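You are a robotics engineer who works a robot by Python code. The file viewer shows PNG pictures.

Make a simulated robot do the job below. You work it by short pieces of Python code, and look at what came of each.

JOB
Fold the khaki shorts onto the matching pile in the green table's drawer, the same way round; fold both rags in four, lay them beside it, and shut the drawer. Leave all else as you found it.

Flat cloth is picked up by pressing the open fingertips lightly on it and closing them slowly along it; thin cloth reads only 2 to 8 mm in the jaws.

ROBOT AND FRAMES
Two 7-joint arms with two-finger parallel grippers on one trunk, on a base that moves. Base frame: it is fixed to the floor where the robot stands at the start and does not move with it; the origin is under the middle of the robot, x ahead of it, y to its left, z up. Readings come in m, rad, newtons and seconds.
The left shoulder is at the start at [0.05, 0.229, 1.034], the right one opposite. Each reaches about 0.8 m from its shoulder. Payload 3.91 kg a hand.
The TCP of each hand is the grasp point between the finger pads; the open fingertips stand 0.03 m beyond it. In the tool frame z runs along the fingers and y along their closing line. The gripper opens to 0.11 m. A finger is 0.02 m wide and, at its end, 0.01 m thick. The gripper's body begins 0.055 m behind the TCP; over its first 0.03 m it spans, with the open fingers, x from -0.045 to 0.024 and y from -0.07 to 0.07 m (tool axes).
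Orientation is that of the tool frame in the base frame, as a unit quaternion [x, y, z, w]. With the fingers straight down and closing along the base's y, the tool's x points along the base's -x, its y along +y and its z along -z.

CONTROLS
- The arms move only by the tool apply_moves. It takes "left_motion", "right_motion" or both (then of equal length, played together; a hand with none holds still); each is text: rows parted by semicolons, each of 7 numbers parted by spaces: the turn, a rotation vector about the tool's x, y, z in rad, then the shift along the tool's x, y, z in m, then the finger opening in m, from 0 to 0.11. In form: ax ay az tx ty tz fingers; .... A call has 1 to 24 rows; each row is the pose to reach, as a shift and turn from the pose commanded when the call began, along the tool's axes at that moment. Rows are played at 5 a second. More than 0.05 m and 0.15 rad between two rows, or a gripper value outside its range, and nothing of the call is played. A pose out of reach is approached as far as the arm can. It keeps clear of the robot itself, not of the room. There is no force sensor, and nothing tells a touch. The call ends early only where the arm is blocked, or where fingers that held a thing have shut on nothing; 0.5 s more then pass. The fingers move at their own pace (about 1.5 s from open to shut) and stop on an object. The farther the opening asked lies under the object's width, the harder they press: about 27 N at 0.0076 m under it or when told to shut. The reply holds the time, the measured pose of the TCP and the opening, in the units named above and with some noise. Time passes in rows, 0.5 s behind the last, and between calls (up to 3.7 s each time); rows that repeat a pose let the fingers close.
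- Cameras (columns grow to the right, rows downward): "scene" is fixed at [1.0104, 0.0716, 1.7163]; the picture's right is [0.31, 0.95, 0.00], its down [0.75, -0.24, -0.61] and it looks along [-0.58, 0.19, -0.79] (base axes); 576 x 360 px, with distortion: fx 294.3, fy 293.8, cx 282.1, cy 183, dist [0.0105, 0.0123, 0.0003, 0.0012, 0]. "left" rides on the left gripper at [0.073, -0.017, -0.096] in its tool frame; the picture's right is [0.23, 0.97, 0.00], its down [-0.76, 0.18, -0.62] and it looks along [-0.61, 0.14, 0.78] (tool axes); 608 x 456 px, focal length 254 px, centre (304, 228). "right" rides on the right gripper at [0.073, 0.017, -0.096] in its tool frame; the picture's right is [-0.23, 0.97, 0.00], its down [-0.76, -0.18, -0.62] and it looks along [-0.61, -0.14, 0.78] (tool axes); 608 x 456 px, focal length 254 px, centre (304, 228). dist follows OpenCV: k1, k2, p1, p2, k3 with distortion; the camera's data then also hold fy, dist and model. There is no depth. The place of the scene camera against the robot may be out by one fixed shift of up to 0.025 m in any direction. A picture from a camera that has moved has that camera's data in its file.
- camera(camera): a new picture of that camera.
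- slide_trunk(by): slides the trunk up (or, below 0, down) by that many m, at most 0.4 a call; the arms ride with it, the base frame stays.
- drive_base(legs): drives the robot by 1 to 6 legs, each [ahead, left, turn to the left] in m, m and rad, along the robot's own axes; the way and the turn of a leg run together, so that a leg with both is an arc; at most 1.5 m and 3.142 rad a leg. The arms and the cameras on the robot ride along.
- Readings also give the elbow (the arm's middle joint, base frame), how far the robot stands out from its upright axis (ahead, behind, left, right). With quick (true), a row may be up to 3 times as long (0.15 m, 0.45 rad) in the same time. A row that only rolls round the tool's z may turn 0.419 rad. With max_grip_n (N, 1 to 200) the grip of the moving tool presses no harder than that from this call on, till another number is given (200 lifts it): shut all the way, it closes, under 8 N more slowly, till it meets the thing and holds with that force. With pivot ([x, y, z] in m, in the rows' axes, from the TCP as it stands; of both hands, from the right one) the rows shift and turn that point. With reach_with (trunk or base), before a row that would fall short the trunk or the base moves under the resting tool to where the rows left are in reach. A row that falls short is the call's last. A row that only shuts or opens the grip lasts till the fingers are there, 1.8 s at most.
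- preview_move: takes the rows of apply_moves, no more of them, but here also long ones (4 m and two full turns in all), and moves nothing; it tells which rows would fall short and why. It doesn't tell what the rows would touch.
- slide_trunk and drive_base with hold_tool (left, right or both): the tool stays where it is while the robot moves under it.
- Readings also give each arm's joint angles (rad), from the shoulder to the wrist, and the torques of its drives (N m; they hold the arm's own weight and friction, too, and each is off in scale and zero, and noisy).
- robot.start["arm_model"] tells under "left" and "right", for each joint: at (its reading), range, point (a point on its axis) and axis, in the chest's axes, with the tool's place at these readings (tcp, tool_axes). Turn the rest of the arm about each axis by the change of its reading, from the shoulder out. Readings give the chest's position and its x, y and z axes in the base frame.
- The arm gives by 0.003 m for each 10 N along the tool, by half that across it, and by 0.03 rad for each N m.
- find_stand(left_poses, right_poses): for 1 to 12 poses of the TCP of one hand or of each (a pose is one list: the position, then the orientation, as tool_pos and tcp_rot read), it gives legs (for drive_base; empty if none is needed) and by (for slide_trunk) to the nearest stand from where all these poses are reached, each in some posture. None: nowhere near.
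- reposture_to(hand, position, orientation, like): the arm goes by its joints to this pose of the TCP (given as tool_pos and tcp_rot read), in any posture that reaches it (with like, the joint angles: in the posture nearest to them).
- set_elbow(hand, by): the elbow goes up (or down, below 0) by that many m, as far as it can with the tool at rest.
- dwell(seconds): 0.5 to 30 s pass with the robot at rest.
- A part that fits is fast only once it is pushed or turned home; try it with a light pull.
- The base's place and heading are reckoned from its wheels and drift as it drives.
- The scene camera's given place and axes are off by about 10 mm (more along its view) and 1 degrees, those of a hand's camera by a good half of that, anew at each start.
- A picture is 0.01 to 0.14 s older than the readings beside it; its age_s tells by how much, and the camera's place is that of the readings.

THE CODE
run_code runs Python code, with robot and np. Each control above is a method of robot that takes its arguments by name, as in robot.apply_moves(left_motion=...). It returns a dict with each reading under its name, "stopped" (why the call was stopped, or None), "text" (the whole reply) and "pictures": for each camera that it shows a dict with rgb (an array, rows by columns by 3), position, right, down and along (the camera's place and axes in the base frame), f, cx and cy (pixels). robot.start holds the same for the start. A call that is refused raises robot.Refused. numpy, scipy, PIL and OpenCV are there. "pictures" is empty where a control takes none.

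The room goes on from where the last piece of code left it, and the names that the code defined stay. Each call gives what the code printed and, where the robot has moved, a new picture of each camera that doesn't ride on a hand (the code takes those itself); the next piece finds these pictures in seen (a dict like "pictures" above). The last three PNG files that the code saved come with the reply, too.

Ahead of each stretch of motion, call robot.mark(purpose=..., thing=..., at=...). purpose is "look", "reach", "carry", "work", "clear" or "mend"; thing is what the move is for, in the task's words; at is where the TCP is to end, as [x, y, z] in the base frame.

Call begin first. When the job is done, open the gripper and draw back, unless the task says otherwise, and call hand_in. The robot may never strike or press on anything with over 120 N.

Request:
begin()

```text
The code runs in /workdir/runs/start0.
t: 0.0
left_tool_pos: [0.4405, 0.3743, 0.8488]
left_tcp_rot: [0.0, 1.0, 0.001, -0.002]
left_gripper_width: 0.1099
left_joint angles: [-0.737, 2.173, 0.447, 1.77, 1.96, -1.145, 0.459]
left_joint torques: [10.19, 5.51, 5.35, -2.31, -0.04, -0.07, -0.02]
left_elbow: [0.1861, 0.4801, 1.1569]
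right_tool_pos: [0.4741, -0.0744, 0.9129]
right_tcp_rot: [0.002, 1.0, -0.001, -0.002]
right_gripper_width: 0.1099
right_joint angles: [1.602, 0.419, -1.398, 1.581, -1.536, 1.759, -1.97]
right_joint torques: [8.89, -0.19, 7.78, -0.35, -0.08, 0.04, -0.04]
right_elbow: [0.341, -0.3371, 1.0469]
trunk travel left (down, up): [-0.254, 0.249]
robot x, y, heading: [0.0022, -0.005, -0.002]
stands out: [0.52, 0.3, 0.55, 0.4]
chest position: [0.0001, 0.0, 1.0345]
chest axes: [[1.0, 0.0, 0.0], [0.0, 1.0, 0.0], [0.0, 0.0, 1.0]]
at 0 s; pictures: scene
```

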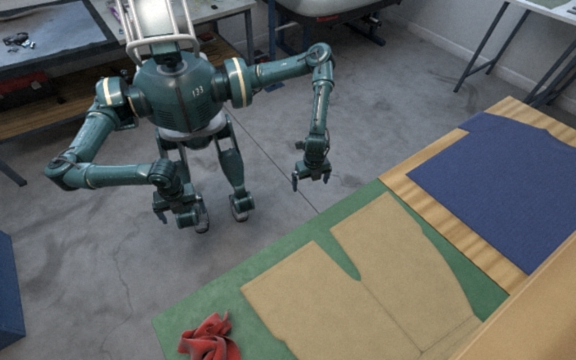

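```python
from PIL import Image
import cv2, json
print(robot.start.keys())
print(robot.start['text'])
print(robot.start['arm_model'])
def save(p,name,s=1):
    im=Image.fromarray(p['rgb'])
    if s!=1: im=im.resize((int(im.width*s),int(im.height*s)),Image.LANCZOS)
    im.save(name)
sc=robot.start['pictures']['scene']
print({k:v for k,v in sc.items() if k!='rgb'})
save(sc,'sc.png',2.5)
L=robot.camera(camera='left');R=robot.camera(camera='right')
print(L['text'])
save(L['pictures']['left'],'l.png',1.5);save(R['pictures']['right'],'r.png',1.5)
print({k:v for k,v in L['pictures']['left'].items() if k!='rgb'})
```

```text
dict_keys(['stopped', 'text', 't', 'left_tool_pos', 'left_tcp_rot', 'left_gripper_width', 'left_joint angles', 'left_joint torques', 'left_elbow', 'right_tool_pos', 'right_tcp_rot', 'right_gripper_width', 'right_joint angles', 'right_joint torques', 'right_elbow', 'trunk travel left (down, up)', 'robot x, y, heading', 'stands out', 'chest position', 'chest axes', 'pictures', 'arm_model'])
t: 0.0
left_tool_pos: [0.4405, 0.3743, 0.8488]
left_tcp_rot: [0.0, 1.0, 0.001, -0.002]
left_gripper_width: 0.1099
left_joint angles: [-0.737, 2.173, 0.447, 1.77, 1.96, -1.145, 0.459]
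left_joint torques: [10.19, 5.51, 5.35, -2.31, -0.04, -0.07, -0.02]
left_elbow: [0.1861, 0.4801, 1.1569]
right_tool_pos: [0.4741, -0.0744, 0.9129]
right_tcp_rot: [0.002, 1.0, -0.001, -0.002]
right_gripper_width: 0.1099
right_joint angles: [1.602, 0.419, -1.398, 1.581, -1.536, 1.759, -1.97]
right_joint torques: [8.89, -0.19, 7.78, -0.35, -0.08, 0.04, -0.04]
right_elbow: [0.341, -0.3371, 1.0469]
trunk travel left (down, up): [-0.254, 0.249]
robot x, y, heading: [0.0022, -0.005, -0.002]
stands out: [0.52, 0.3, 0.55, 0.4]
chest position: [0.0001, 0.0, 1.0345]
chest axes: [[1.0, 0.0, 0.0], [0.0, 1.0, 0.0], [0.0, 0.0, 1.0]]
{'left': {'at': [-0.73688, 2.17206, 0.44698, 1.77029, 1.95931, -1.14441, 0.4585], 'range': [[-1.15192, 2.96706], [-0.40143, 2.56563], [-2.56563, 2.56563], [0.03491, 2.51327], [-2.86234, 2.86234], [-2.00713, 2.00713], [-3.00197, 3.00197]], 'point': [[0.05, 0.1646, 0.0], [0.05, 0.229, 0.0], [0.0854, 0.3057, 0.039], [0.186, 0.4797, 0.123], [0.2752, 0.4562, 0.0897], [0.4412, 0.374, 0.0044], [0.441, 0.3741, -0.0506]], 'axis': [[0.0, -1.0, 0.0], [0.7405, 0.0, -0.672], [-0.3801, -0.8246, -0.4189], [-0.1796, 0.5101, -0.8411], [-0.814, 0.4031, 0.4182], [-0.4432, -0.8964, 0.0013], [0.0051, -0.0011, 1.0]], 'slides': [False, False, False, False, False, False, False], 'tcp': [0.4403, 0.3742, -0.1856], 'tool_axes': [[-1.0, 0.0007, 0.0051], [0.0007, 1.0, 0.0011], [-0.0051, 0.0011, -1.0]]}, 'right': {'at': [1.60221, 0.4194, -1.39749, 1.58092, -1.53554, 1.75947, -1.97117], 'range': [[-1.15192, 2.96706], [-0.40143, 2.56563], [-2.56563, 2.56563], [0.03491, 2.51327], [-2.86234, 2.86234], [-2.00713, 2.00713], [-3.00197, 3.00197]], 'point': [[0.05, -0.1646, 0.0], [0.05, -0.229, 0.0], [0.1349, -0.2669, 0.0027], [0.3409, -0.3373, 0.0126], [0.3963, -0.2585, 0.0309], [0.4751, -0.0741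, 0.0686], [0.4749, -0.0742, 0.0136]], 'axis': [[0.0, -1.0, 0.0], [0.0313, 0.0, -0.9995], [0.9129, -0.4073, 0.0286], [-0.1011, -0.1575, 0.9823], [0.3863, 0.9037, 0.1847], [-0.9198, 0.3923, 0.0042], [-0.005, -0.001, -1.0]], 'slides': [False, False, False, False, False, False, False], 'tcp': [0.4742, -0.0743, -0.1214], 'tool_axes': [[-1.0, 0.0027, 0.005], [0.0027, 1.0, -0.001], [-0.005, -0.001, -1.0]]}}
{'position': array([1.0104, 0.0716, 1.7163]), 'right': array([0.3055, 0.9522, 0.    ]), 'down': array([ 0.7536, -0.2418, -0.6112]), 'along': array([-0.582 ,  0.1867, -0.7915]), 'f': 294.3, 'cx': 282.1, 'cy': 183.0, 'fy': 293.8, 'dist': array([0.0105, 0.0123, 0.0003, 0.0012, 0.    ]), 'model': 'radial', 'age_s': 0.118}
taken
{'position': array([0.3679, 0.3576, 0.9444]), 'right': array([-0.2253,  0.9743,  0.0028]), 'down': array([0.7659, 0.1754, 0.6186]), 'along': array([ 0.6022,  0.1415, -0.7857]), 'f': 253.6, 'cx': 304.0, 'cy': 228.0, 'age_s': 0.029}
at 0 s; pictures: sc.png, l.png, r.png
```

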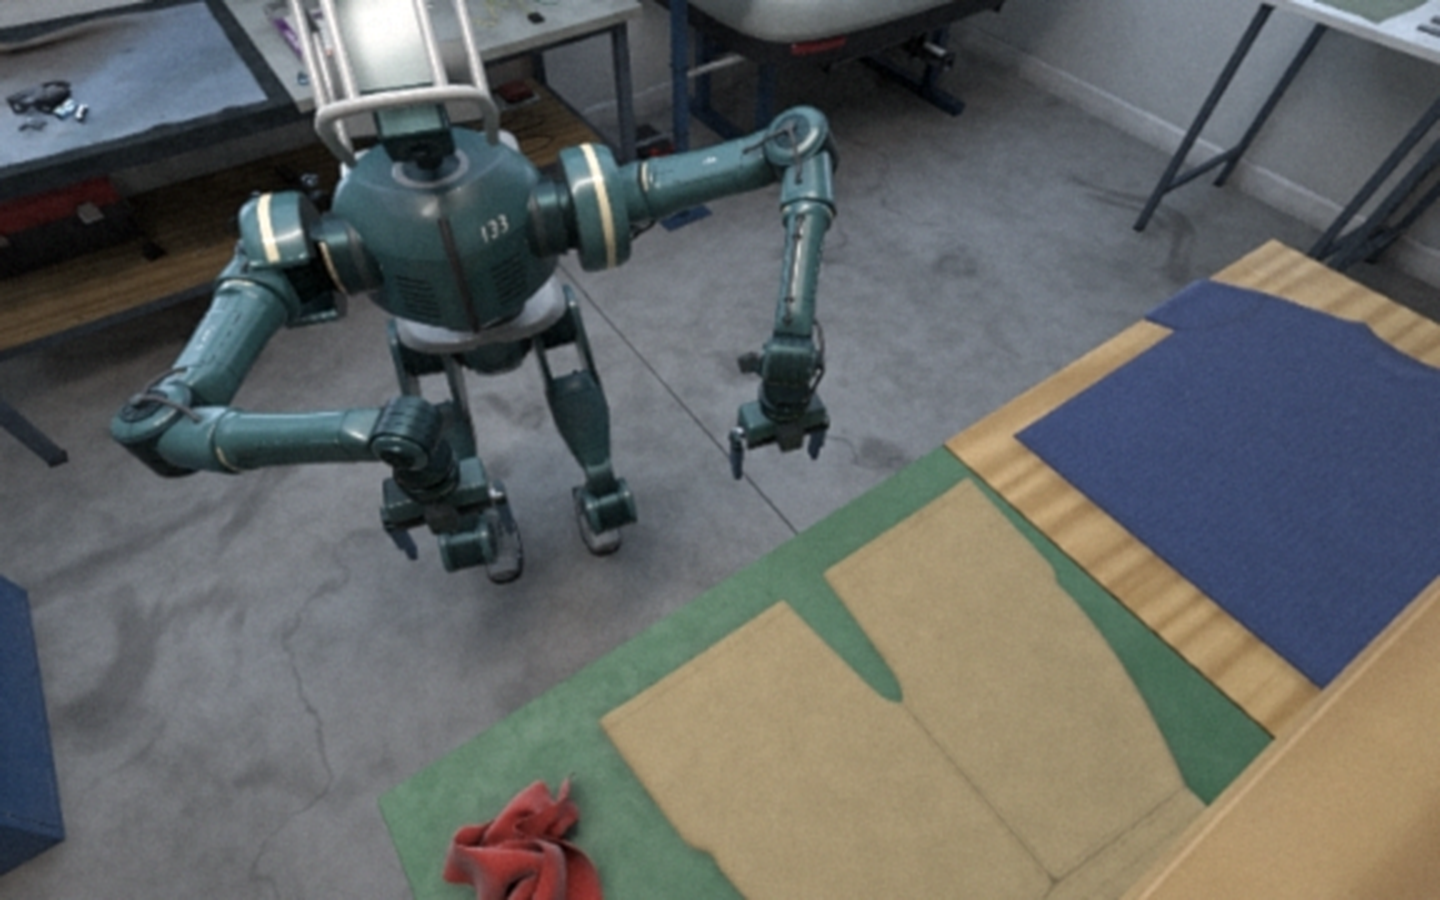

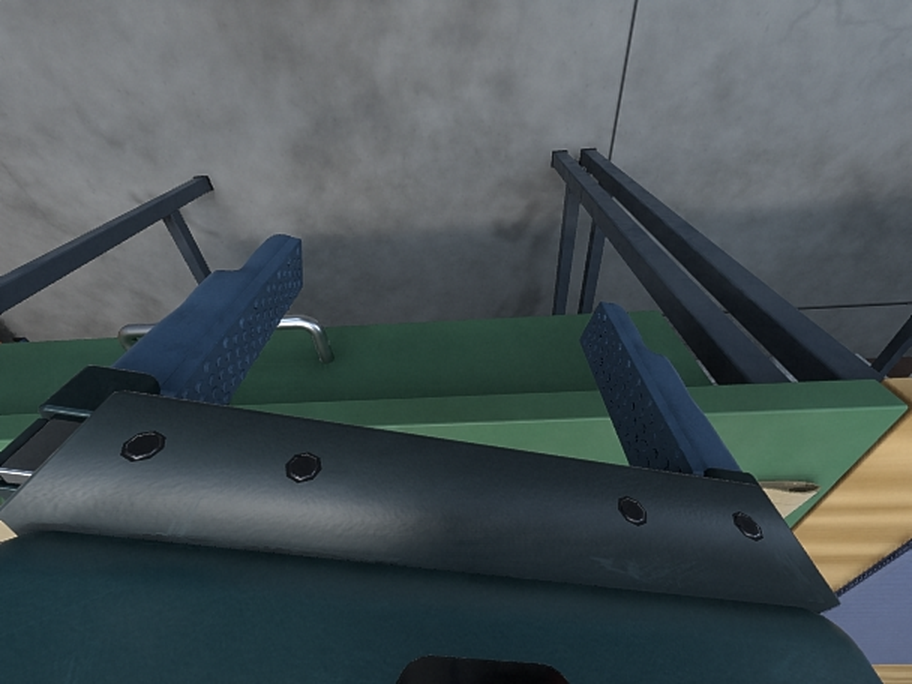

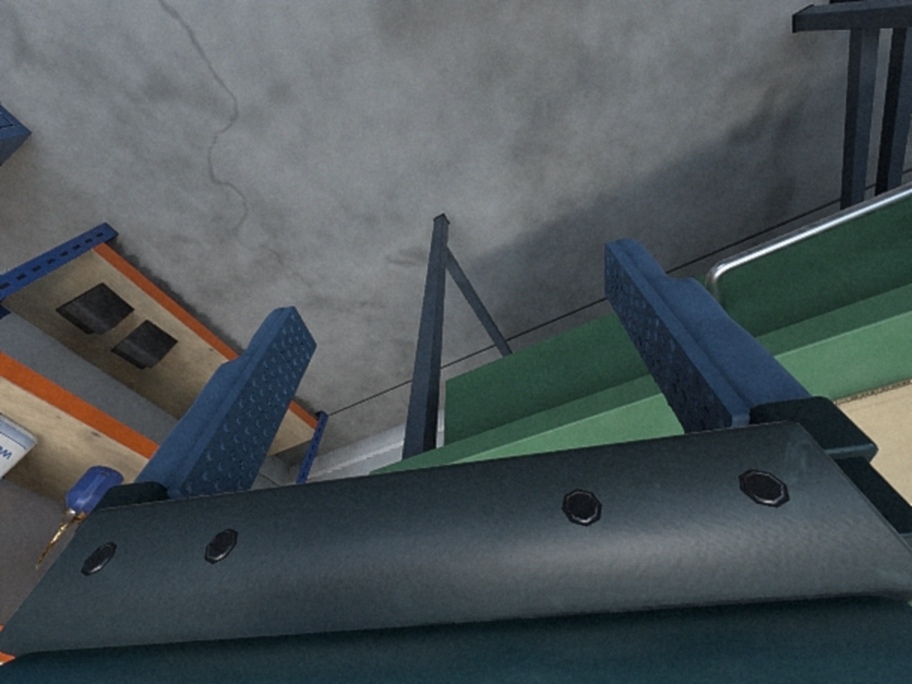

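```python
from scipy.spatial.transform import Rotation as Rot
def ray(p,u,v):
    if 'dist' in p and p['dist'] is not None:
        K=np.array([[p['f'],0,p['cx']],[0,p.get('fy',p['f']),p['cy']],[0,0,1.]])
        x,y=cv2.undistortPoints(np.array([[[u,v]]],float),K,np.array(p['dist'],float))[0,0]
    else:
        x=(u-p['cx'])/p['f'];y=(v-p['cy'])/p['f']
    d=np.array(p['along'])+x*np.array(p['right'])+y*np.array(p['down'])
    return np.array(p['position']),d/np.linalg.norm(d)
def onz(p,u,v,z):
    o,d=ray(p,u,v);return o+d*(z-o[2])/d[2]
def proj(p,X):
    X=np.atleast_2d(np.array(X,float))-p['position']
    c=np.stack([X@p['right'],X@p['down'],X@p['along']],1)
    x=c[:,0]/c[:,2];y=c[:,1]/c[:,2]
    if 'dist' in p:
        k1,k2,p1,p2,k3=p['dist'];r2=x*x+y*y;f=1+k1*r2+k2*r2**2+k3*r2**3
        x,y=x*f+2*p1*x*y+p2*(r2+2*x*x),y*f+p1*(r2+2*y*y)+2*p2*x*y
    return np.stack([p['cx']+p['f']*x,p['cy']+p.get('fy',p['f'])*y],1)
def tri(*obs):
    A=np.zeros((3,3));b=np.zeros(3);rs=[]
    for p,u,v in obs:
        o,d=ray(p,u,v);M=np.eye(3)-np.outer(d,d);A+=M;b+=M@o;rs.append((o,M))
    X=np.linalg.solve(A,b)
    return X,[float(np.linalg.norm(M@(X-o))) for o,M in rs]
np.set_printoptions(precision=4,suppress=True,linewidth=150)
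l0=L['pictures']['left'];r0=R['pictures']['right']
print(tri((sc,946/2.5,447/2.5),(l0,908/1.5,406/1.5)))
print(tri((sc,378/2.5,800/2.5),(r0,372/1.5,472/1.5)))
print('handle R bend',tri((l0,124/1.5,332/1.5),(r0,714/1.5,272/1.5)))
print('leg foot L',tri((l0,558/1.5,153/1.5),(r0,795/1.5,25/1.5)))
print('leg foot R',tri((l0,208/1.5,183/1.5),(r0,441/1.5,217/1.5)))
def crop(p,box,name,s=4):
    im=Image.fromarray(p['rgb']).crop(box);im.resize((im.width*s,im.height*s),Image.BICUBIC).save(name)
crop(l0,(0,150,608,400),'a.png',3)
crop(r0,(220,80,608,340),'b.png',4)
crop(sc,(130,150,576,360),'c.png',4)
```

```text
(array([0.4554, 0.6357, 0.815 ]), [0.013397395872371874, 0.013397395872371971])
(array([ 0.6992, -0.2173,  0.8008]), [0.006513581760322497, 0.006513581760322506])
handle R bend (array([0.6154, 0.1335, 0.6932]), [0.003186519077930509, 0.0031865190779304608])
leg foot L (array([ 0.5263,  0.6429, -0.0388]), [0.013167430601030827, 0.013167430601030644])
leg foot R (array([ 0.7787, -0.1912, -0.0682]), [0.004174181529148285, 0.00417418152914831])
at 0 s; pictures: a.png, b.png, c.png
```

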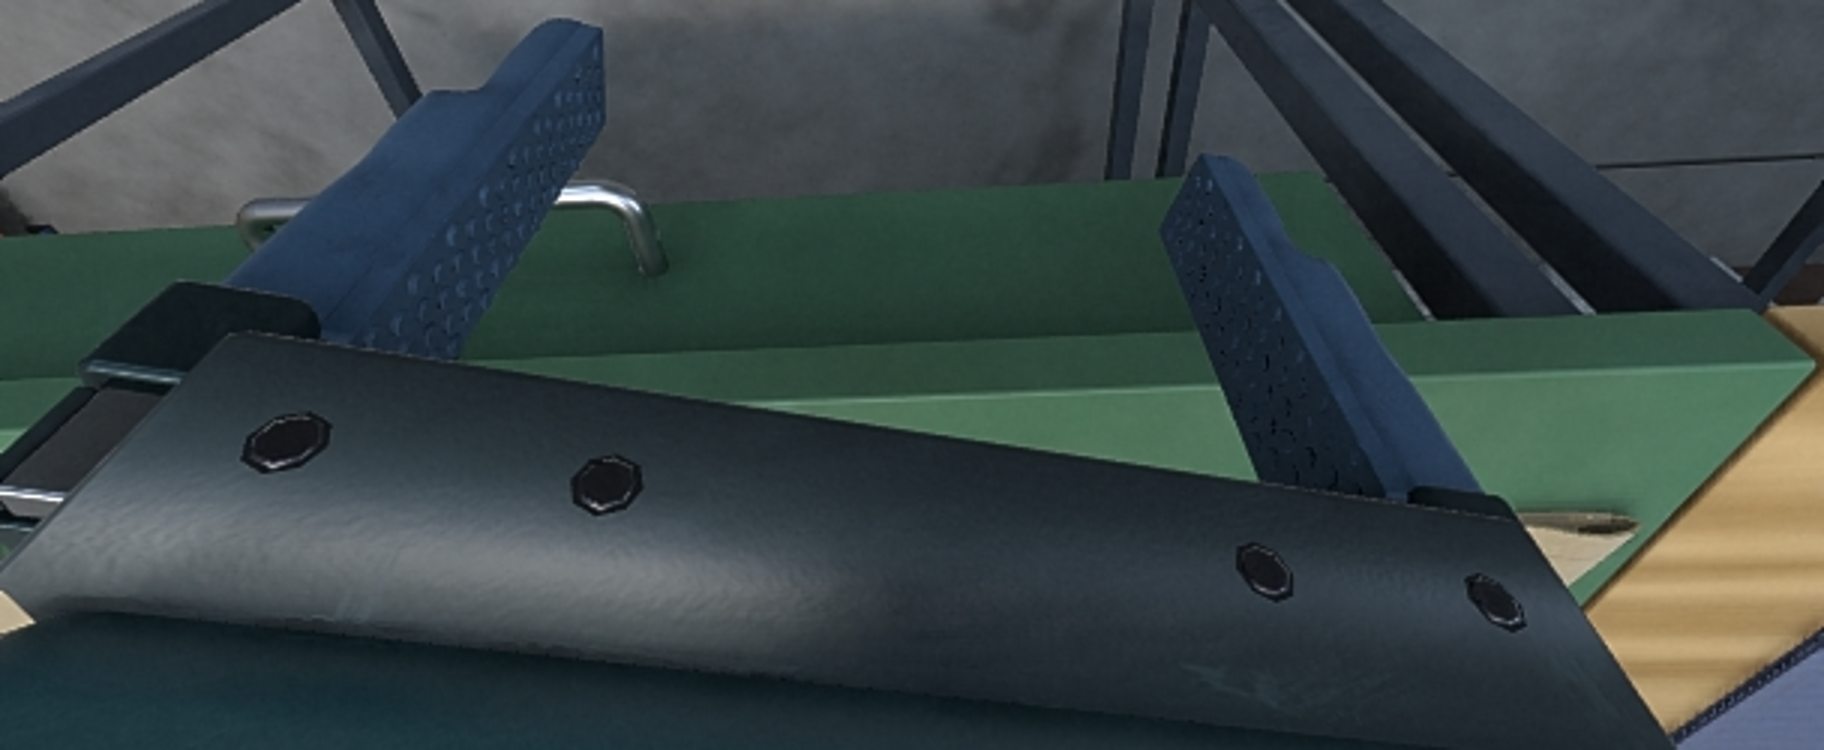

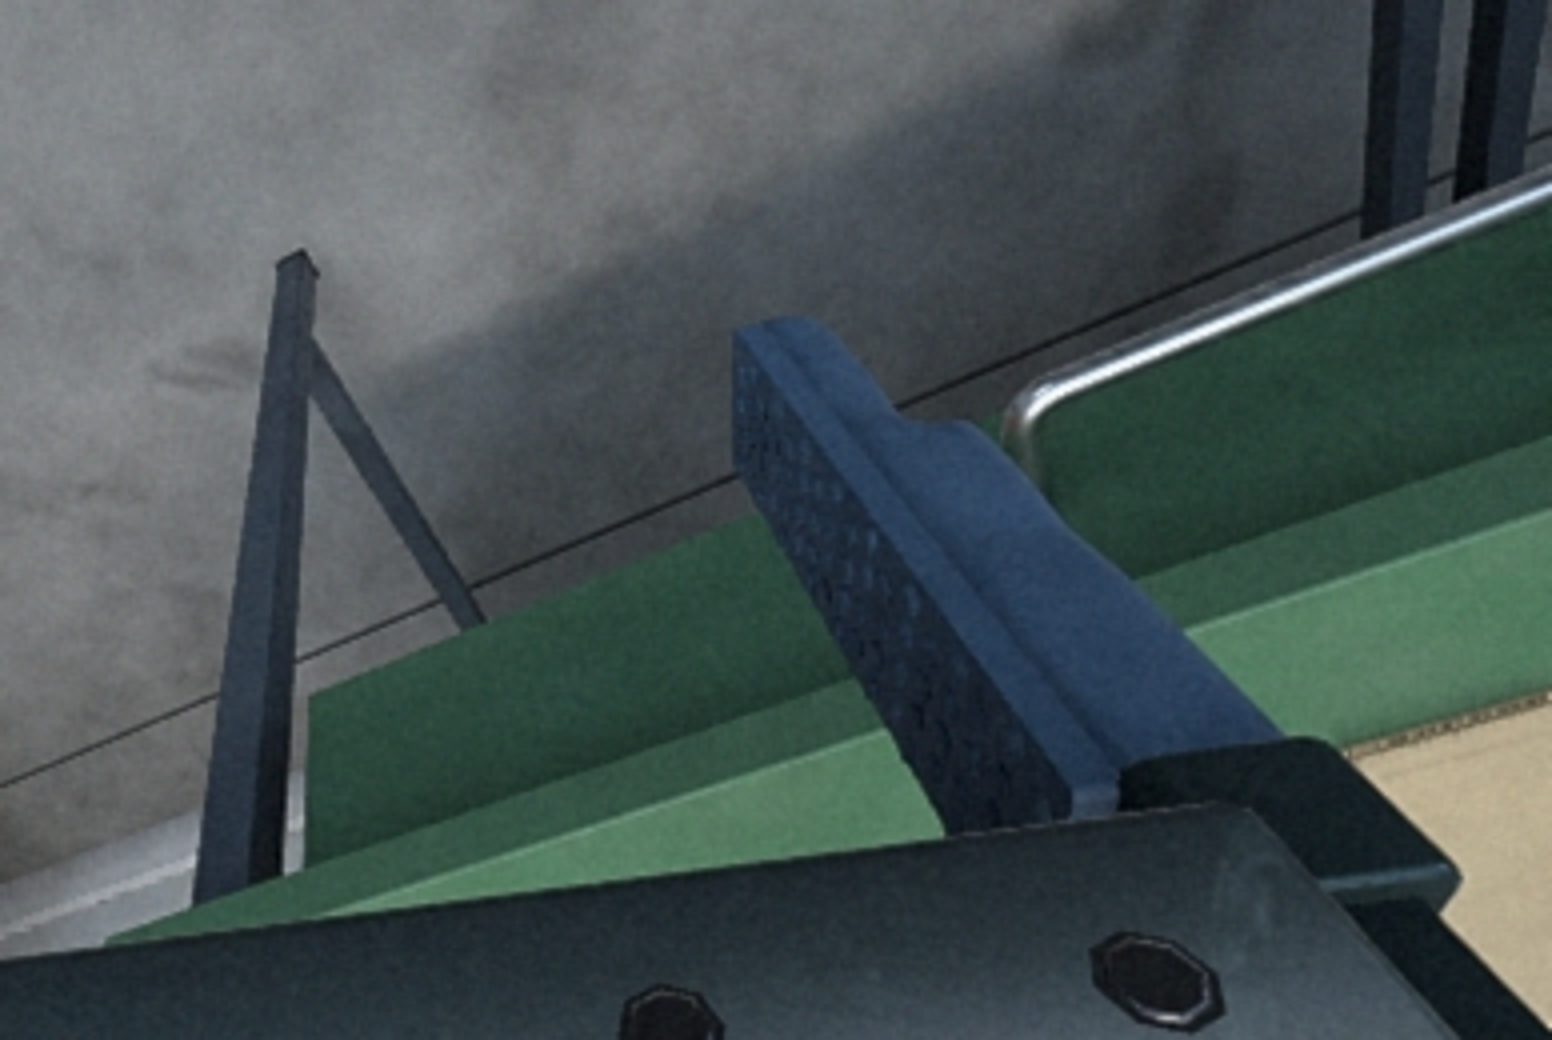

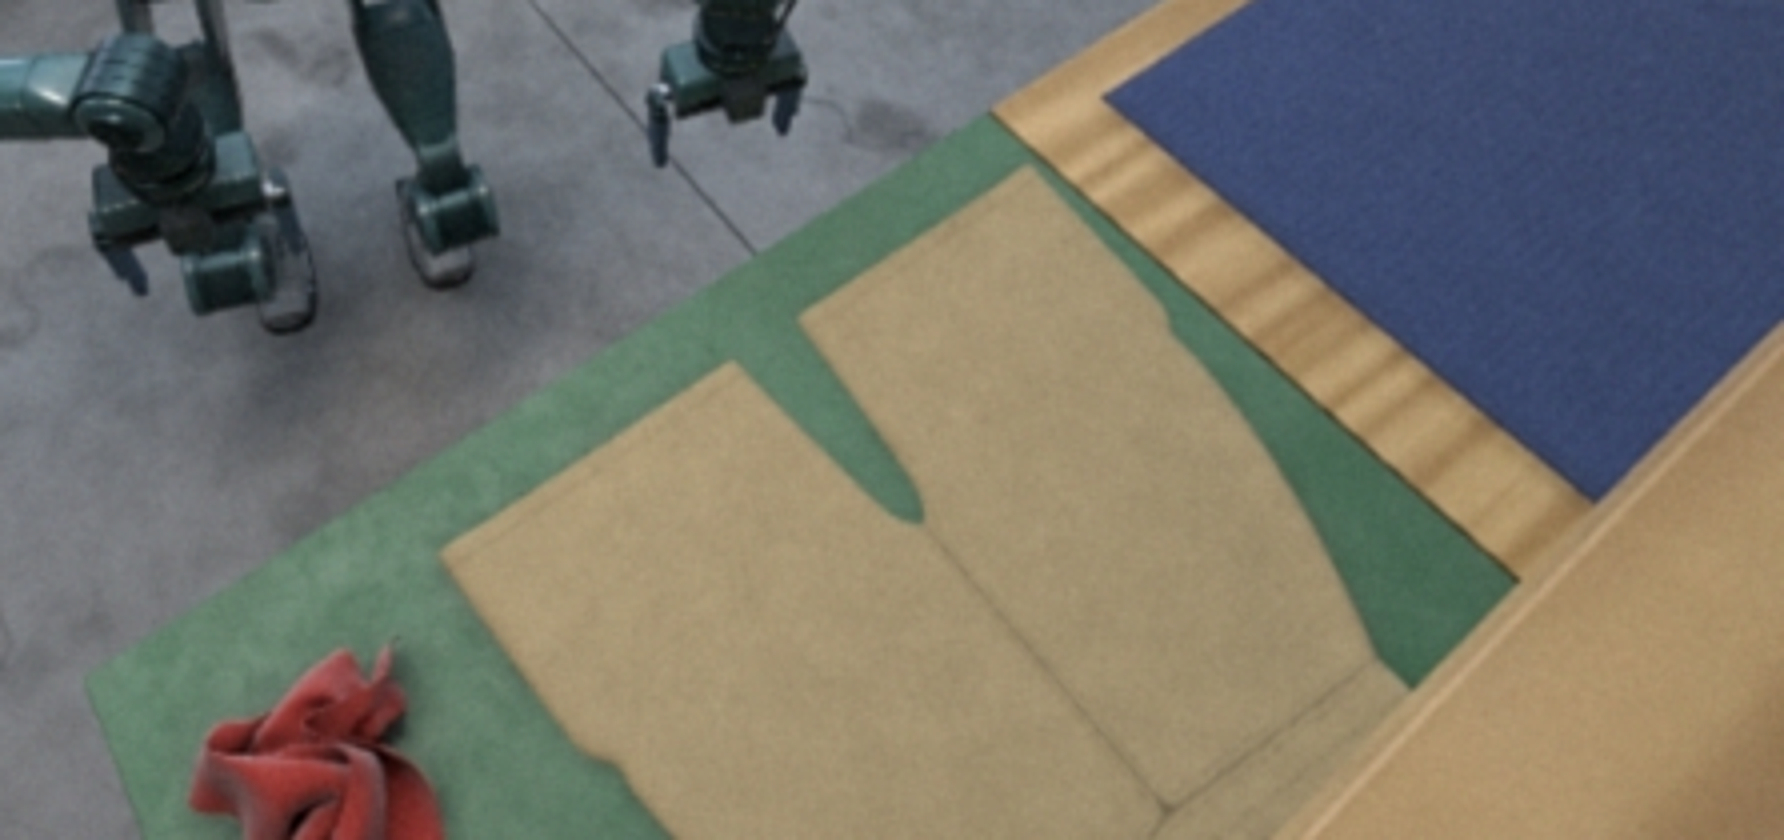

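```python
for n,(u,v) in dict(cornerR=(378,800),cornerL=(946,447),leftfar=(1273,738),rightfar=(412,898),hemRR=(600,719),hemRi=(784,600),crotch=(899,701),hemLi=(824,573),hemLL=(969,478),waistL=(1185,786),waistC=(1055,880),rag=(520,860)).items():
    print(n,onz(sc,u/2.5,v/2.5,0.80))
def ortho(p,z,o,ex,ey,xr,yr,res=0.001):
    # picture: up = +ex, left = +ey
    xs=np.arange(xr[1],xr[0],-res);ys=np.arange(yr[1],yr[0],-res)
    X,Y=np.meshgrid(xs,ys,indexing='ij')
    P=np.array([o[0],o[1],z])+X.reshape(-1,1)*np.array(ex)+Y.reshape(-1,1)*np.array(ey)
    uv=proj(p,P);dep=(P-p['position'])@p['along'];uv[dep<0.01]=-100
    im=cv2.remap(p['rgb'],uv[:,0].reshape(X.shape).astype(np.float32),uv[:,1].reshape(X.shape).astype(np.float32),cv2.INTER_CUBIC)
    return im
def grid(im,xr,yr,res,step=0.05):
    im=im.copy();ov=im.copy()
    for x in np.arange(np.ceil(xr[0]/step)*step,xr[1],step):
        r=int(round((xr[1]-x)/res));cv2.line(ov,(0,r),(im.shape[1],r),(255,255,255),1)
    for y in np.arange(np.ceil(yr[0]/step)*step,yr[1],step):
        c=int(round((yr[1]-y)/res));cv2.line(ov,(c,0),(c,im.shape[0]),(255,255,255),1)
    im=cv2.addWeighted(im,0.78,ov,0.22,0)
    for x in np.arange(np.ceil(xr[0]/step)*step,xr[1],step):
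        r=int(round((xr[1]-x)/res));cv2.putText(im,'%.2f'%x,(2,r-2),0,0.45,(255,255,0),1)
    for y in np.arange(np.ceil(yr[0]/step)*step,yr[1],step):
        c=int(round((yr[1]-y)/res));cv2.putText(im,'%.2f'%y,(c+1,12),0,0.4,(255,255,0),1)
    return im
im=ortho(sc,0.8,(0,0),(1,0,0),(0,1,0),(0.2,1.4),(-0.6,1.2),0.0015)
Image.fromarray(grid(im,(0.2,1.4),(-0.6,1.2),0.0015,0.1)).save('a.png')
print('shelf feet',onz(r0,322/1.5,415/1.5,0),onz(r0,112/1.5,232/1.5,0),onz(r0,30/1.5,130/1.5,0))
print('blue box',onz(sc,63/2.5,838/2.5,0),onz(sc,28/2.5,590/2.5,0))
print('feet',onz(sc,505/2.5,583/2.5,0),onz(sc,603/2.5,555/2.5,0))
print('leg feet',onz(l0,558/1.5,153/1.5,0),onz(l0,208/1.5,183/1.5,0),onz(r0,441/1.5,217/1.5,0),onz(r0,795/1.5,25/1.5,0))
```

```text
cornerR [ 0.6967 -0.2242  0.8   ]
cornerL [0.4332 0.658  0.8   ]
leftfar [0.9502 0.8059 0.8   ]
rightfar [ 0.8083 -0.1935  0.8   ]
hemRR [0.6853 0.0395 0.8   ]
hemRi [0.6043 0.3149 0.8   ]
crotch [0.7772 0.4005 0.8   ]
hemLi [0.5826 0.3836 0.8   ]
hemLL [0.4983 0.6613 0.8   ]
waistL [0.9648 0.6694 0.8   ]
waistC [1.0025 0.4708 0.8   ]
rag [ 0.8085 -0.0783  0.8   ]
shelf feet [ 1.4125 -0.8472  0.    ] [ 0.5824 -1.0758  0.    ] [ 0.3281 -1.0708  0.    ]
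blue box [ 0.2915 -1.0991  0.    ] [-0.3733 -1.3015  0.    ]
feet [-0.0174 -0.1462  0.    ] [-0.0211  0.1154  0.    ]
leg feet [0.5073 0.6305 0.    ] [ 0.7552 -0.1543  0.    ] [ 0.7508 -0.1831  0.    ] [0.5345 0.6188 0.    ]
at 0 s; pictures: a.png
```

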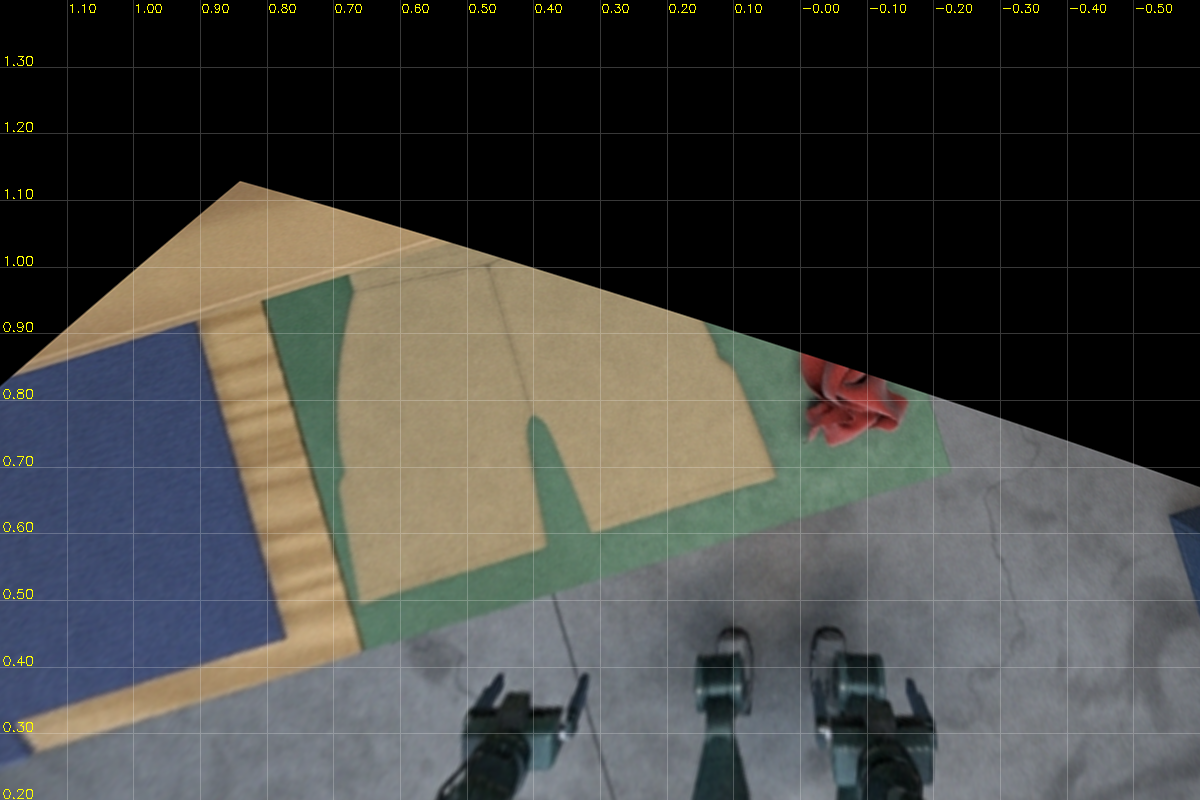

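```python
from scipy.spatial.transform import Slerp
TH=np.radians(16.6);C0=np.array([0.565,0.217,0.])
def RT(): return Rot.from_euler('z',TH)
def W(p): return RT().apply(np.array(p,float))+C0      # table -> base
def T(p): return RT().inv().apply(np.array(p,float)-C0)
RD=Rot.from_matrix(np.diag([-1.,1,-1]))
def ori(yaw=0,tilt=0,roll=0,side=0):
    # degrees, table frame: fingers down, tilted forward by tilt, heading yaw, rolled about own z
    return RT()*Rot.from_euler('z',yaw,degrees=True)*Rot.from_euler('y',-tilt,degrees=True)*Rot.from_euler('x',side,degrees=True)*RD*Rot.from_euler('z',roll,degrees=True)
last=robot.start
cmd={}
def sync(r,hands=('left','right'),g=True):
    for h in hands:
        gg=cmd[h][2] if h in cmd else 0.11
        cmd[h]=[np.array(r[h+'_tool_pos'],float),Rot.from_quat(r[h+'_tcp_rot']),gg]
sync(last)
def path(h,wps,dp=0.045,dr=0.135,start=None):
    # wps: (pos_table|None, Rot|None, grip|None[, nrows]) ; returns poses in base frame
    p0,R0,g0=start or cmd[h];out=[]
    for w in wps:
        p=p0 if w[0] is None else W(w[0]);Rr=R0 if w[1] is None else w[1];g=g0 if w[2] is None else w[2]
        n=max(1,int(np.ceil(np.linalg.norm(p-p0)/dp-1e-6)),int(np.ceil((R0.inv()*Rr).magnitude()/dr-1e-6)))
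        if len(w)>3: n=max(n,w[3])
        rv=(R0.inv()*Rr).as_rotvec()
        for i in range(1,n+1):
            s=i/n;out.append((p0+(p-p0)*s,R0*Rot.from_rotvec(rv*s),g0+(g-g0)*s))
        p0,R0,g0=p,Rr,g
    return out
def rows(h,ps):
    p0,R0,_=cmd[h]
    return '; '.join(' '.join('%.5f'%x for x in list((R0.inv()*Rr).as_rotvec())+list(R0.inv().apply(p-p0))+[min(0.11,max(0,g))]) for p,Rr,g in ps)
def resample(h,ps,n):
    if len(ps)==n: return ps
    a=[tuple(cmd[h])]+ps;out=[]
    for t in np.linspace(0,len(ps),n+1)[1:]:
        i=min(int(t),len(ps)-1);s=t-i
        out.append((a[i][0]*(1-s)+a[i+1][0]*s,a[i][1]*Rot.from_rotvec((a[i][1].inv()*a[i+1][1]).as_rotvec()*s),a[i][2]*(1-s)+a[i+1][2]*s))
    return out
def show(r):
    global last;last=r
    s='t %.1f stopped %s base %s chest z %.3f'%(r['t'],r['stopped'],r['robot x, y, heading'],r['chest position'][2])
    for h in ('left','right'):
        s+='\n %s T%s err %s rot err %.3f g %.4f q %s elb %s'%(h,T(r[h+'_tool_pos']),RT().inv().apply(np.array(r[h+'_tool_pos'])-cmd[h][0]),(cmd[h][1].inv()*Rot.from_quat(r[h+'_tcp_rot'])).magnitude(),r[h+'_gripper_width'],np.round(r[h+'_joint angles'],2),np.round(T(r[h+'_elbow']),2))
    print(s)
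def play(l=None,r=None,**kw):
    ps={h:p for h,p in (('left',l),('right',r)) if p}
    n=max(len(p) for p in ps.values())
    ps={h:resample(h,p,n) for h,p in ps.items()}
    k=int(np.ceil(n/24));cuts=np.linspace(0,n,k+1).round().astype(int)
    for a,b in zip(cuts[:-1],cuts[1:]):
        res=robot.apply_moves(**{h+'_motion':rows(h,p[a:b]) for h,p in ps.items()},**kw)
        for h,p in ps.items(): cmd[h]=list(p[b-1])
        bad=res['stopped'] or any(np.linalg.norm(np.array(res[h+'_tool_pos'])-cmd[h][0])>0.02 for h in ps)
        if bad:
            print('!!',res['text']);show(res);sync(res,tuple(ps));return res
    ex=[x for x in res['text'].split('\n') if x.split(':')[0] not in res]
    if ex: print(ex)
    show(res);return res
def go(l=None,r=None,dp=0.045,dr=0.135,**kw):
    return play(path('left',l,dp,dr) if l else None,path('right',r,dp,dr) if r else None,**kw)
def prev(l=None,r=None,dp=0.09,dr=0.3):
    ps={h:path(h,p,dp,dr) for h,p in (('left',l),('right',r)) if p}
    n=min(24,max(len(p) for p in ps.values()))
    res=robot.preview_move(**{h+'_motion':rows(h,resample(h,p,n)) for h,p in ps.items()})
    print(res['text']);return res
def cam(h): return robot.camera(camera=h)['pictures'][h]
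def mark(p,t,at): robot.mark(purpose=p,thing=t,at=[float(x) for x in W(at)])
for p,pts in ((l0,[(1816/3,150+364/3),(770/3,150+404/3),(10/3,150+432/3)]),(r0,[(220+1550/4,80+512/4),(220+320/4,80+915/4)])):
    print([T(onz(p,u,v,0.8)) for u,v in pts])
print(T(l0['position']),T(r0['position']))
for roll in (90,-90):
    print('roll',roll,ori(0,80,roll).as_matrix()[:,0])
    prev(l=[((-0.10,0.04,0.715),ori(-15,80,roll),0.06),((0.02,0.01,0.695),None,None),((-0.28,0.01,0.695),None,None)])
prev(r=[((-0.12,-0.18,1.18),ori(0,35),None)])
```

```text
[array([0.0275, 0.4345, 0.8   ]), array([0.0253, 0.1389, 0.8   ]), array([ 0.0232, -0.0924,  0.8   ])]
[array([ 0.0357, -0.0272,  0.8   ]), array([ 0.0304, -0.3754,  0.8   ])]
[-0.1487  0.191   0.9444] [-0.2336 -0.2163  1.0089]
roll 90 [-0.2857  0.9583 -0.    ]
left hand would fall short: row 5, 6, 7, 8, 9, 10, 11, 12, 13 (row 5: joint 1, 2 at its end (1 is at the shoulder); short by 0.014 m and 0.122 rad; no clear posture reaches the last pose from here; it does with the base -0.071 m ahead and 0.071 to the left; it does with the tool turned by [-0.017, 0.524, 0.0] rad about the base axes; with reach_with the robot looks for a place from which the rows are in reach)
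roll -90 [ 0.2857 -0.9583 -0.    ]
left hand would fall short: row 5, 6, 7, 8, 9, 10, 11, 12, 13 (row 5: joint 1, 7 at its end (1 is at the shoulder); short by 0.018 m and 0.157 rad; no clear posture reaches the last pose from here; it does with the base -0.1 m ahead and 0.0 to the left; it does with the tool turned by [-0.087, 0.0, -0.524] rad about the base axes; with reach_with the robot looks for a place from which the rows are in reach)
every row is in reach
at 0 s; pictures: scene
```

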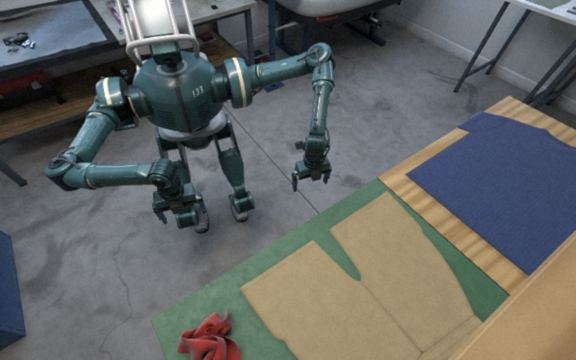

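```python
from scipy.optimize import least_squares
AM=robot.start['arm_model']
def fk(h,q,full=False):
    m=AM[h];Rc=np.eye(3);t=np.zeros(3);pts=[];axs=[]
    for i in range(7):
        a=np.array(m['axis'][i]);a=a/np.linalg.norm(a);p=np.array(m['point'][i])
        pts.append(Rc@p+t);axs.append(Rc@a)
        Ri=cv2.Rodrigues(a*(q[i]-m['at'][i]))[0]
        t=Rc@(p-Ri@p)+t;Rc=Rc@Ri
    P=Rc@np.array(m['tcp'])+t;Rm=Rc@np.array(m['tool_axes']).T
    return (P,Rm,pts,axs) if full else (P,Rm)
LO=np.array(AM['left']['range'])[:,0];HI=np.array(AM['left']['range'])[:,1]
def ik(h,P,Rm,q0,it=60):
    q=np.array(q0,float)
    for k in range(it):
        p,Rr,pts,axs=fk(h,q,True)
        e=np.r_[P-p,0.3*cv2.Rodrigues(Rm@Rr.T)[0].ravel()]
        if np.linalg.norm(e)<3e-4: break
        J=np.array([np.r_[np.cross(axs[i],p-pts[i]),0.3*axs[i]] for i in range(7)]).T
        w=np.ones(7)
        for _ in range(2):
            Jw=J*w;dq=w*(Jw.T@np.linalg.solve(Jw@Jw.T+1e-4*np.eye(6),e))
            w=np.where(((q<=LO+0.03)&(dq<0))|((q>=HI-0.03)&(dq>0)),0,w)
        dq*=min(1,0.3/max(1e-9,abs(dq).max()));q=np.clip(q+dq,LO+0.02,HI-0.02)
    return q,np.linalg.norm(e)
def tochest(pT,Rr,stand):
    # stand: (u,v,heading deg in table frame, chest z)
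    Rs=RT()*Rot.from_euler('z',stand[2],degrees=True);o=W((stand[0],stand[1],stand[3]))
    return Rs.inv().apply(W(pT)-o),(Rs.inv()*Rr).as_matrix()
def stand(r=None):
    r=r or last;x,y,a=r['robot x, y, heading'];t=T((x,y,0));return (t[0],t[1],np.degrees(a-TH),r['chest position'][2])
def sols(h,pT,Rr,st,n=30,pr=True):
    P,Rm=tochest(pT,Rr,st);out=[];rng=np.random.default_rng(0)
    for k in range(n):
        q,e=ik(h,P,Rm,rng.uniform(LO,HI)*0.8)
        if e<1e-3: out.append(q)
    out.sort(key=lambda q:-np.minimum(q-LO,HI-q).min())
    if pr:
        for q in out[:5]: print('  ',np.round(q,2),'margin %.2f'%np.minimum(q-LO,HI-q).min(),'elbow',np.round(fk(h,q,True)[2][3],2))
        if not out: print('   none')
    return out
print(stand())
for h in ('left','right'):
  for yaw in (-40,0,40):
    for roll in (90,-90):
        print(h,yaw,roll);s=sols(h,(0.04,0,0.70),ori(yaw,80,roll),stand(),12,False)
        if s: print('   ',np.round(s[0],2),np.round(fk(h,s[0],True)[2][3],2))
for roll in (90,-90):
  for yaw in (20,40):
    print('right',roll,yaw)
    prev(r=[((-0.08,-0.08,0.715),ori(yaw,80,roll),0.06),((0.04,-0.01,0.695),None,None),((-0.26,-0.01,0.695),None,None)])
```

```text
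(np.float64(-0.6027667624728811), np.float64(-0.05196219835574049), np.float64(-16.714591559026164), 1.0345)
left -40 90
    [ 0.36  0.66 -0.66  1.41  0.09  0.02 -0.91] [ 0.15  0.41 -0.23]
left -40 -90
    [ 0.65  0.82 -1.19  1.41 -1.47 -0.28 -2.18] [ 0.19  0.44 -0.17]
left 0 90
    [ 1.02  0.61 -1.77  1.46 -0.42 -1.27  0.5 ] [ 0.27  0.39 -0.14]
left 0 -90
    [ 1.01  0.61 -1.76  1.46 -0.43 -1.26 -2.65] [ 0.27  0.39 -0.14]
left 40 90
    [ 0.57 -0.04 -0.56  0.95 -1.14 -1.44  0.08] [ 0.23  0.21 -0.25]
left 40 -90
    [ 0.95  0.19 -1.5   0.95 -0.23 -1.73 -2.71] [ 0.3   0.27 -0.18]
right -40 90
right -40 -90
right 0 90
right 0 -90
right 40 90
right 40 -90
right 90 20
right hand would fall short: row 5, 6, 7, 8, 9, 10, 11, 12 (row 5: joint 5 at its end (1 is at the shoulder); short by 0.018 m and 0.105 rad; the last pose is in reach with the trunk moved by -0.1 m; with reach_with the robot looks for a place from which the rows are in reach)
right 90 40
right hand would fall short: row 7, 11 (row 7: joint 2 at its end (1 is at the shoulder); short by 0.01 m and 0.0 rad; another posture of the arm reaches the last pose; with reach_with the robot looks for a place from which the rows are in reach)
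right -90 20
right hand would fall short: row 8, 9, 10, 11, 12, 13, 14, 15 (row 8: joint 3, 5 at its end (1 is at the shoulder); short by 0.029 m and 0.262 rad; another posture of the arm reaches the last pose; with reach_with the robot looks for a place from which the rows are in reach)
right -90 40
right hand would fall short: row 7, 8, 9, 10, 11, 12, 13, 14, 15, 16 (row 7: joint 5 at its end (1 is at the shoulder); short by 0.02 m and 0.192 rad; another posture of the arm reaches the last pose; with reach_with the robot looks for a place from which the rows are in reach)
at 0 s; pictures: scene
```

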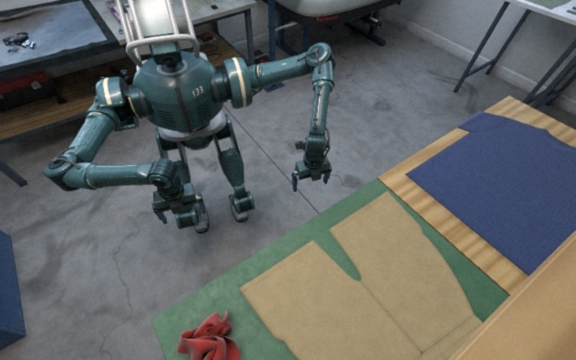

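```python
def chest2T(P,st):
    Rs=RT()*Rot.from_euler('z',st[2],degrees=True);return T(Rs.apply(P)+W((st[0],st[1],st[3])))
def simj(h,q0,q1,st):
    for s in np.linspace(0,1,9):
        q=np.array(q0)*(1-s)+np.array(q1)*s;P,Rm,pts,_=fk(h,q,True)
        print('%.2f'%s,'tcp',chest2T(P,st),'tip',chest2T(P+0.03*Rm[:,2],st),'elbow',chest2T(pts[3],st))
st=stand()
for pT in [(-0.12,0.10,0.72),(-0.15,0.12,0.75)]:
    s=sols('left',pT,ori(-30,80,90),st)
    s.sort(key=lambda q:np.linalg.norm(q-last['left_joint angles']))
    print(np.round(s[0],2))
    simj('left',last['left_joint angles'],s[0],st)
s=sols('left',(-0.25,0.0,0.70),ori(-30,80,90),st)
```

```text
[ 0.85  1.27 -1.88  2.05 -1.14 -0.95  0.75] margin 0.47 elbow [ 0.13  0.52 -0.08]
   [ 0.84  1.27 -1.86  2.05 -1.14 -0.94  0.75] margin 0.47 elbow [ 0.13  0.52 -0.08]
   [-0.47  0.71 -0.11  2.05 -0.82 -0.15 -0.16] margin 0.47 elbow [-0.04  0.43 -0.22]
   [-0.48  0.61 -0.04  2.05 -0.19 -0.1  -0.86] margin 0.47 elbow [-0.05  0.41 -0.24]
   [-0.46  0.3   0.15  2.05 -1.99  0.31  0.74] margin 0.47 elbow [-0.06  0.32 -0.27]
[-0.48  0.63 -0.06  2.05  2.74  0.11  2.51]
0.00 tcp [-0.0735  0.1797  0.849 ] tip [-0.0736  0.1798  0.819 ] elbow [-0.2865  0.3538  1.1577]
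0.12 tcp [-0.0867  0.1805  0.8233] tip [-0.0864  0.1723  0.7944] elbow [-0.3137  0.3941  1.1218]
0.25 tcp [-0.096   0.1743  0.804 ] tip [-0.0936  0.1589  0.7784] elbow [-0.3446  0.4242  1.0798]
0.38 tcp [-0.1013  0.1654  0.7901] tip [-0.0952  0.1448  0.7692] elbow [-0.3777  0.443   1.0332]
0.50 tcp [-0.1034  0.1565  0.779 ] tip [-0.0927  0.1332  0.7635] elbow [-0.4117  0.4495  0.984 ]
0.62 tcp [-0.1044  0.148   0.7679] tip [-0.0889  0.1246  0.7572] elbow [-0.445   0.4436  0.9341]
0.75 tcp [-0.1064  0.1382  0.7543] tip [-0.0865  0.1168  0.7474] elbow [-0.4765  0.4255  0.8859]
0.88 tcp [-0.1113  0.1235  0.7378] tip [-0.0879  0.1054  0.7327] elbow [-0.5052  0.3958  0.8415]
1.00 tcp [-0.12  0.1   0.72] tip [-0.0944  0.0852  0.7148] elbow [-0.5301  0.3559  0.8029]
   [ 1.05  1.4  -2.12  2.2  -1.18 -0.98  0.75] margin 0.32 elbow [ 0.1   0.53 -0.04]
   [-0.66  0.76  0.03  2.2  -0.83 -0.17 -0.11] margin 0.32 elbow [-0.07  0.44 -0.19]
   [-0.66  0.66  0.08  2.2  -0.27 -0.11 -0.73] margin 0.32 elbow [-0.08  0.42 -0.21]
   [ 1.04  1.4  -2.1   2.2  -1.18 -0.98  0.75] margin 0.32 elbow [ 0.1   0.53 -0.04]
   [-0.62  0.44  0.18  2.2  -2.14  0.22  1.02] margin 0.32 elbow [-0.1   0.36 -0.24]
[-0.66  0.69  0.06  2.2   2.66  0.12  2.64]
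0.00 tcp [-0.0735  0.1797  0.849 ] tip [-0.0736  0.1798  0.819 ] elbow [-0.2865  0.3538  1.1577]
0.12 tcp [-0.0931  0.174   0.8187] tip [-0.0933  0.166   0.7898] elbow [-0.3108  0.3921  1.1212]
0.25 tcp [-0.1091  0.1622  0.798 ] tip [-0.1078  0.147   0.7721] elbow [-0.3402  0.4217  1.0806]
0.38 tcp [-0.1204  0.1489  0.7856] tip [-0.1159  0.1283  0.7642] elbow [-0.3737  0.4414  1.0373]
0.50 tcp [-0.1273  0.1376  0.7789] tip [-0.1185  0.1139  0.7627] elbow [-0.4099  0.4504  0.9927]
0.62 tcp [-0.1315  0.1302  0.7746] tip [-0.1178  0.1061  0.7633] elbow [-0.4477  0.4486  0.9485]
0.75 tcp [-0.1353  0.1265  0.7695] tip [-0.1168  0.1041  0.7619] elbow [-0.4857  0.4358  0.9062]
0.88 tcp [-0.1409  0.1242  0.7615] tip [-0.1183  0.1053  0.756 ] elbow [-0.5226  0.4127  0.8675]
1.00 tcp [-0.15  0.12  0.75] tip [-0.1244  0.1052  0.7448] elbow [-0.5571  0.38    0.8338]
   [ 0.62  0.92 -1.94  2.18 -1.12 -1.39  0.37] margin 0.33 elbow [ 0.16  0.46 -0.17]
   [ 0.74  0.88 -2.08  2.18 -1.09 -1.46  0.41] margin 0.33 elbow [ 0.18  0.46 -0.16]
   [-0.74  0.16 -0.22  2.18 -0.9  -0.05 -0.7 ] margin 0.33 elbow [-0.14  0.27 -0.24]
   [-0.71  0.28 -0.29  2.18 -1.34 -0.17 -0.2 ] margin 0.33 elbow [-0.13  0.31 -0.24]
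   [-0.75  0.12 -0.2   2.18 -0.16 -0.03 -1.46] margin 0.33 elbow [-0.14  0.26 -0.24]
at 0 s; pictures: none, as the robot has not moved
```

```python
def sols2(h,pT,Rr,st,n=40):
    s=sols(h,pT,Rr,st,n,False);o=[]
    for q in s:
        if all(np.abs(q-x).max()>0.5 for x in o): o.append(q)
    for q in o[:7]: print('  ',np.round(q,2),'margin %.2f'%np.minimum(q-LO,HI-q).min(),'elbow',np.round(fk(h,q,True)[2][3],2))
    if not o: print('   none')
    return o
print('pregrasp');s=sols2('left',(-0.10,0.09,0.72),ori(-30,80,-90),st)
st2=(-0.22,0.1,0,1.2)
for roll in (0,180):
    print('left hem',roll);sols2('left',(0.1,0.4,0.84),ori(0,0,roll),st2)
    print('left waist',roll);sols2('left',(0.5,0.35,0.84),ori(0,40,roll),st2)
    print('right waist',roll);sols2('right',(0.5,-0.1,0.84),ori(0,40,roll),st2)
```

```text
pregrasp
   [-0.39  0.6  -0.08  2.   -0.05 -0.13  2.15] margin 0.51 elbow [-0.03  0.4  -0.24]
   [-0.3   0.9  -0.35  2.    2.08  0.33  0.23] margin 0.51 elbow [ 0.01  0.47 -0.19]
   [-0.4   0.48  0.    2.   -2.48  0.17 -1.79] margin 0.38 elbow [-0.04  0.37 -0.26]
   [ 1.17  1.18 -2.21  2.   -1.06 -1.02 -2.33] margin 0.36 elbow [ 0.17  0.51 -0.06]
   [-0.37  0.72 -0.17  2.   -0.71 -0.18  2.88] margin 0.12 elbow [-0.02  0.43 -0.23]
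   [-0.14 -0.34  0.61  2.    1.08 -0.96  0.27] margin 0.06 elbow [ 0.02  0.14 -0.3 ]
   [ 1.41  1.07 -2.52  2.    2.13  1.14  0.89] margin 0.05 elbow [ 0.2   0.5  -0.04]
left hem 0
   [ 0.3   1.15 -0.75  2.14 -2.13  1.47 -2.32] margin 0.37 elbow [ 0.11  0.51 -0.13]
   [ 0.91  1.26 -1.46  2.14  1.11 -1.25  0.95] margin 0.37 elbow [ 0.14  0.52 -0.07]
   [ 0.1   1.01 -0.47  2.14  0.92 -1.61  0.72] margin 0.37 elbow [ 0.08  0.49 -0.17]
   [ 1.77  1.12 -2.46  2.14  1.21 -0.94  1.1 ] margin 0.11 elbow [0.2  0.5  0.01]
   [-1.09  2.37  0.22  2.14  1.28 -0.56  1.28] margin 0.06 elbow [0.26 0.44 0.09]
   [-0.08  0.51 -0.03  2.15  0.55 -1.97  0.32] margin 0.03 elbow [ 0.05  0.38 -0.27]
   [-1.05  2.54  0.1   2.14 -1.87  0.39 -1.75] margin 0.03 elbow [0.28 0.4  0.11]
left waist 0
   [ 1.23  0.37 -1.67  0.68  1.13 -0.55  0.61] margin 0.64 elbow [ 0.33  0.32 -0.1 ]
   [ 1.04  0.33 -1.06  0.68  0.74 -0.71  0.42] margin 0.64 elbow [ 0.31  0.31 -0.14]
   [ 0.9   0.2  -0.48  0.68  0.37 -0.81  0.18] margin 0.60 elbow [ 0.3   0.28 -0.18]
   [ 1.35  0.33 -2.04  0.68 -1.75  0.44 -2.45] margin 0.52 elbow [ 0.34  0.31 -0.08]
   [ 0.87  0.01  0.09  0.68 -0.01 -0.84 -0.08] margin 0.41 elbow [ 0.3   0.23 -0.19]
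   [ 1.41  0.3  -2.26  0.68  1.57 -0.37  0.71] margin 0.31 elbow [ 0.34  0.31 -0.06]
   [ 1.03  0.33 -1.04  0.68 -2.41  0.71 -2.73] margin 0.27 elbow [ 0.31  0.31 -0.14]
right waist 0
   [ 1.18  0.28 -1.52  0.67  0.93 -0.64  0.7 ] margin 0.64 elbow [ 0.33 -0.3  -0.11]
   [ 1.01  0.23 -0.96  0.68  0.57 -0.76  0.49] margin 0.63 elbow [ 0.31 -0.28 -0.15]
   [ 1.17  0.28 -1.49  0.67 -2.23  0.64 -2.45] margin 0.55 elbow [ 0.33 -0.3  -0.12]
   [ 1.37  0.23 -2.14  0.67  1.36 -0.46  0.85] margin 0.43 elbow [ 0.35 -0.28 -0.07]
   [ 0.87  0.02 -0.2   0.67  0.07 -0.84  0.15] margin 0.42 elbow [ 0.3  -0.23 -0.18]
   [ 0.89 -0.18  0.38  0.67 -0.32 -0.82 -0.12] margin 0.22 elbow [ 0.3  -0.18 -0.18]
   [ 1.45 -0.27  2.42  0.67 -1.77 -0.31 -0.65] margin 0.13 elbow [ 0.35 -0.16 -0.05]
left hem 180
   [ 1.11  1.26 -1.69  2.14 -2.01  1.2   0.98] margin 0.37 elbow [ 0.15  0.52 -0.05]
   [ 0.25  1.12 -0.68  2.14 -2.15  1.5   0.8 ] margin 0.37 elbow [ 0.1   0.5  -0.14]
   [ 1.14  1.26 -1.71  2.14  1.13 -1.19 -2.16] margin 0.37 elbow [ 0.15  0.52 -0.05]
   [ 0.5   1.21 -0.99  2.14  1.05 -1.38 -2.27] margin 0.37 elbow [ 0.12  0.51 -0.1 ]
   [ 1.7   1.16 -2.37  2.14 -1.94  0.98  1.08] margin 0.19 elbow [0.19 0.51 0.  ]
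   [-0.05  0.71 -0.17  2.14 -2.42  1.85  0.5 ] margin 0.16 elbow [ 0.06  0.43 -0.24]
   [-1.05  2.54  0.09  2.14  1.27 -0.39 -1.74] margin 0.03 elbow [0.28 0.4  0.11]
left waist 180
   [ 1.1   0.35 -1.26  0.68 -2.27  0.66  0.49] margin 0.59 elbow [ 0.32  0.32 -0.13]
   [ 1.3   0.35 -1.88  0.68  1.27 -0.49 -2.48] margin 0.52 elbow [ 0.33  0.32 -0.09]
   [ 1.11  0.36 -1.29  0.68  0.88 -0.65 -2.64] margin 0.36 elbow [ 0.32  0.32 -0.13]
   [ 0.94 -0.18  0.7   0.68 -0.42 -0.8   2.78] margin 0.22 elbow [ 0.31  0.19 -0.17]
   [ 1.43 -0.21  2.34  0.68 -1.55 -0.38  2.29] margin 0.20 elbow [ 0.35  0.18 -0.06]
   [ 1.44  0.26 -2.41  0.68  1.72 -0.32 -2.45] margin 0.16 elbow [ 0.35  0.3  -0.05]
   [ 1.05 -0.26  1.12  0.68  2.46  0.73 -0.53] margin 0.14 elbow [ 0.32  0.17 -0.14]
right waist 180
   [ 1.31  0.26 -1.92  0.67 -1.95  0.53  0.81] margin 0.64 elbow [ 0.34 -0.29 -0.09]
   [ 1.32  0.26 -1.95  0.67  1.22 -0.52 -2.33] margin 0.62 elbow [ 0.34 -0.29 -0.08]
   [ 1.16  0.28 -1.45  0.67  0.88 -0.66 -2.47] margin 0.53 elbow [ 0.33 -0.3  -0.12]
   [ 0.98  0.2  -0.83  0.67  0.49 -0.78 -2.71] margin 0.30 elbow [ 0.31 -0.28 -0.16]
   [ 1.    0.22 -0.92  0.67 -2.6   0.77  0.47] margin 0.27 elbow [ 0.31 -0.28 -0.16]
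   [ 1.45 -0.27  2.43  0.67 -1.77 -0.31  2.49] margin 0.13 elbow [ 0.35 -0.16 -0.05]
   [ 1.44 -0.28  2.42  0.67  1.38  0.31 -0.65] margin 0.13 elbow [ 0.35 -0.16 -0.05]
at 0 s; pictures: none, as the robot has not moved
```

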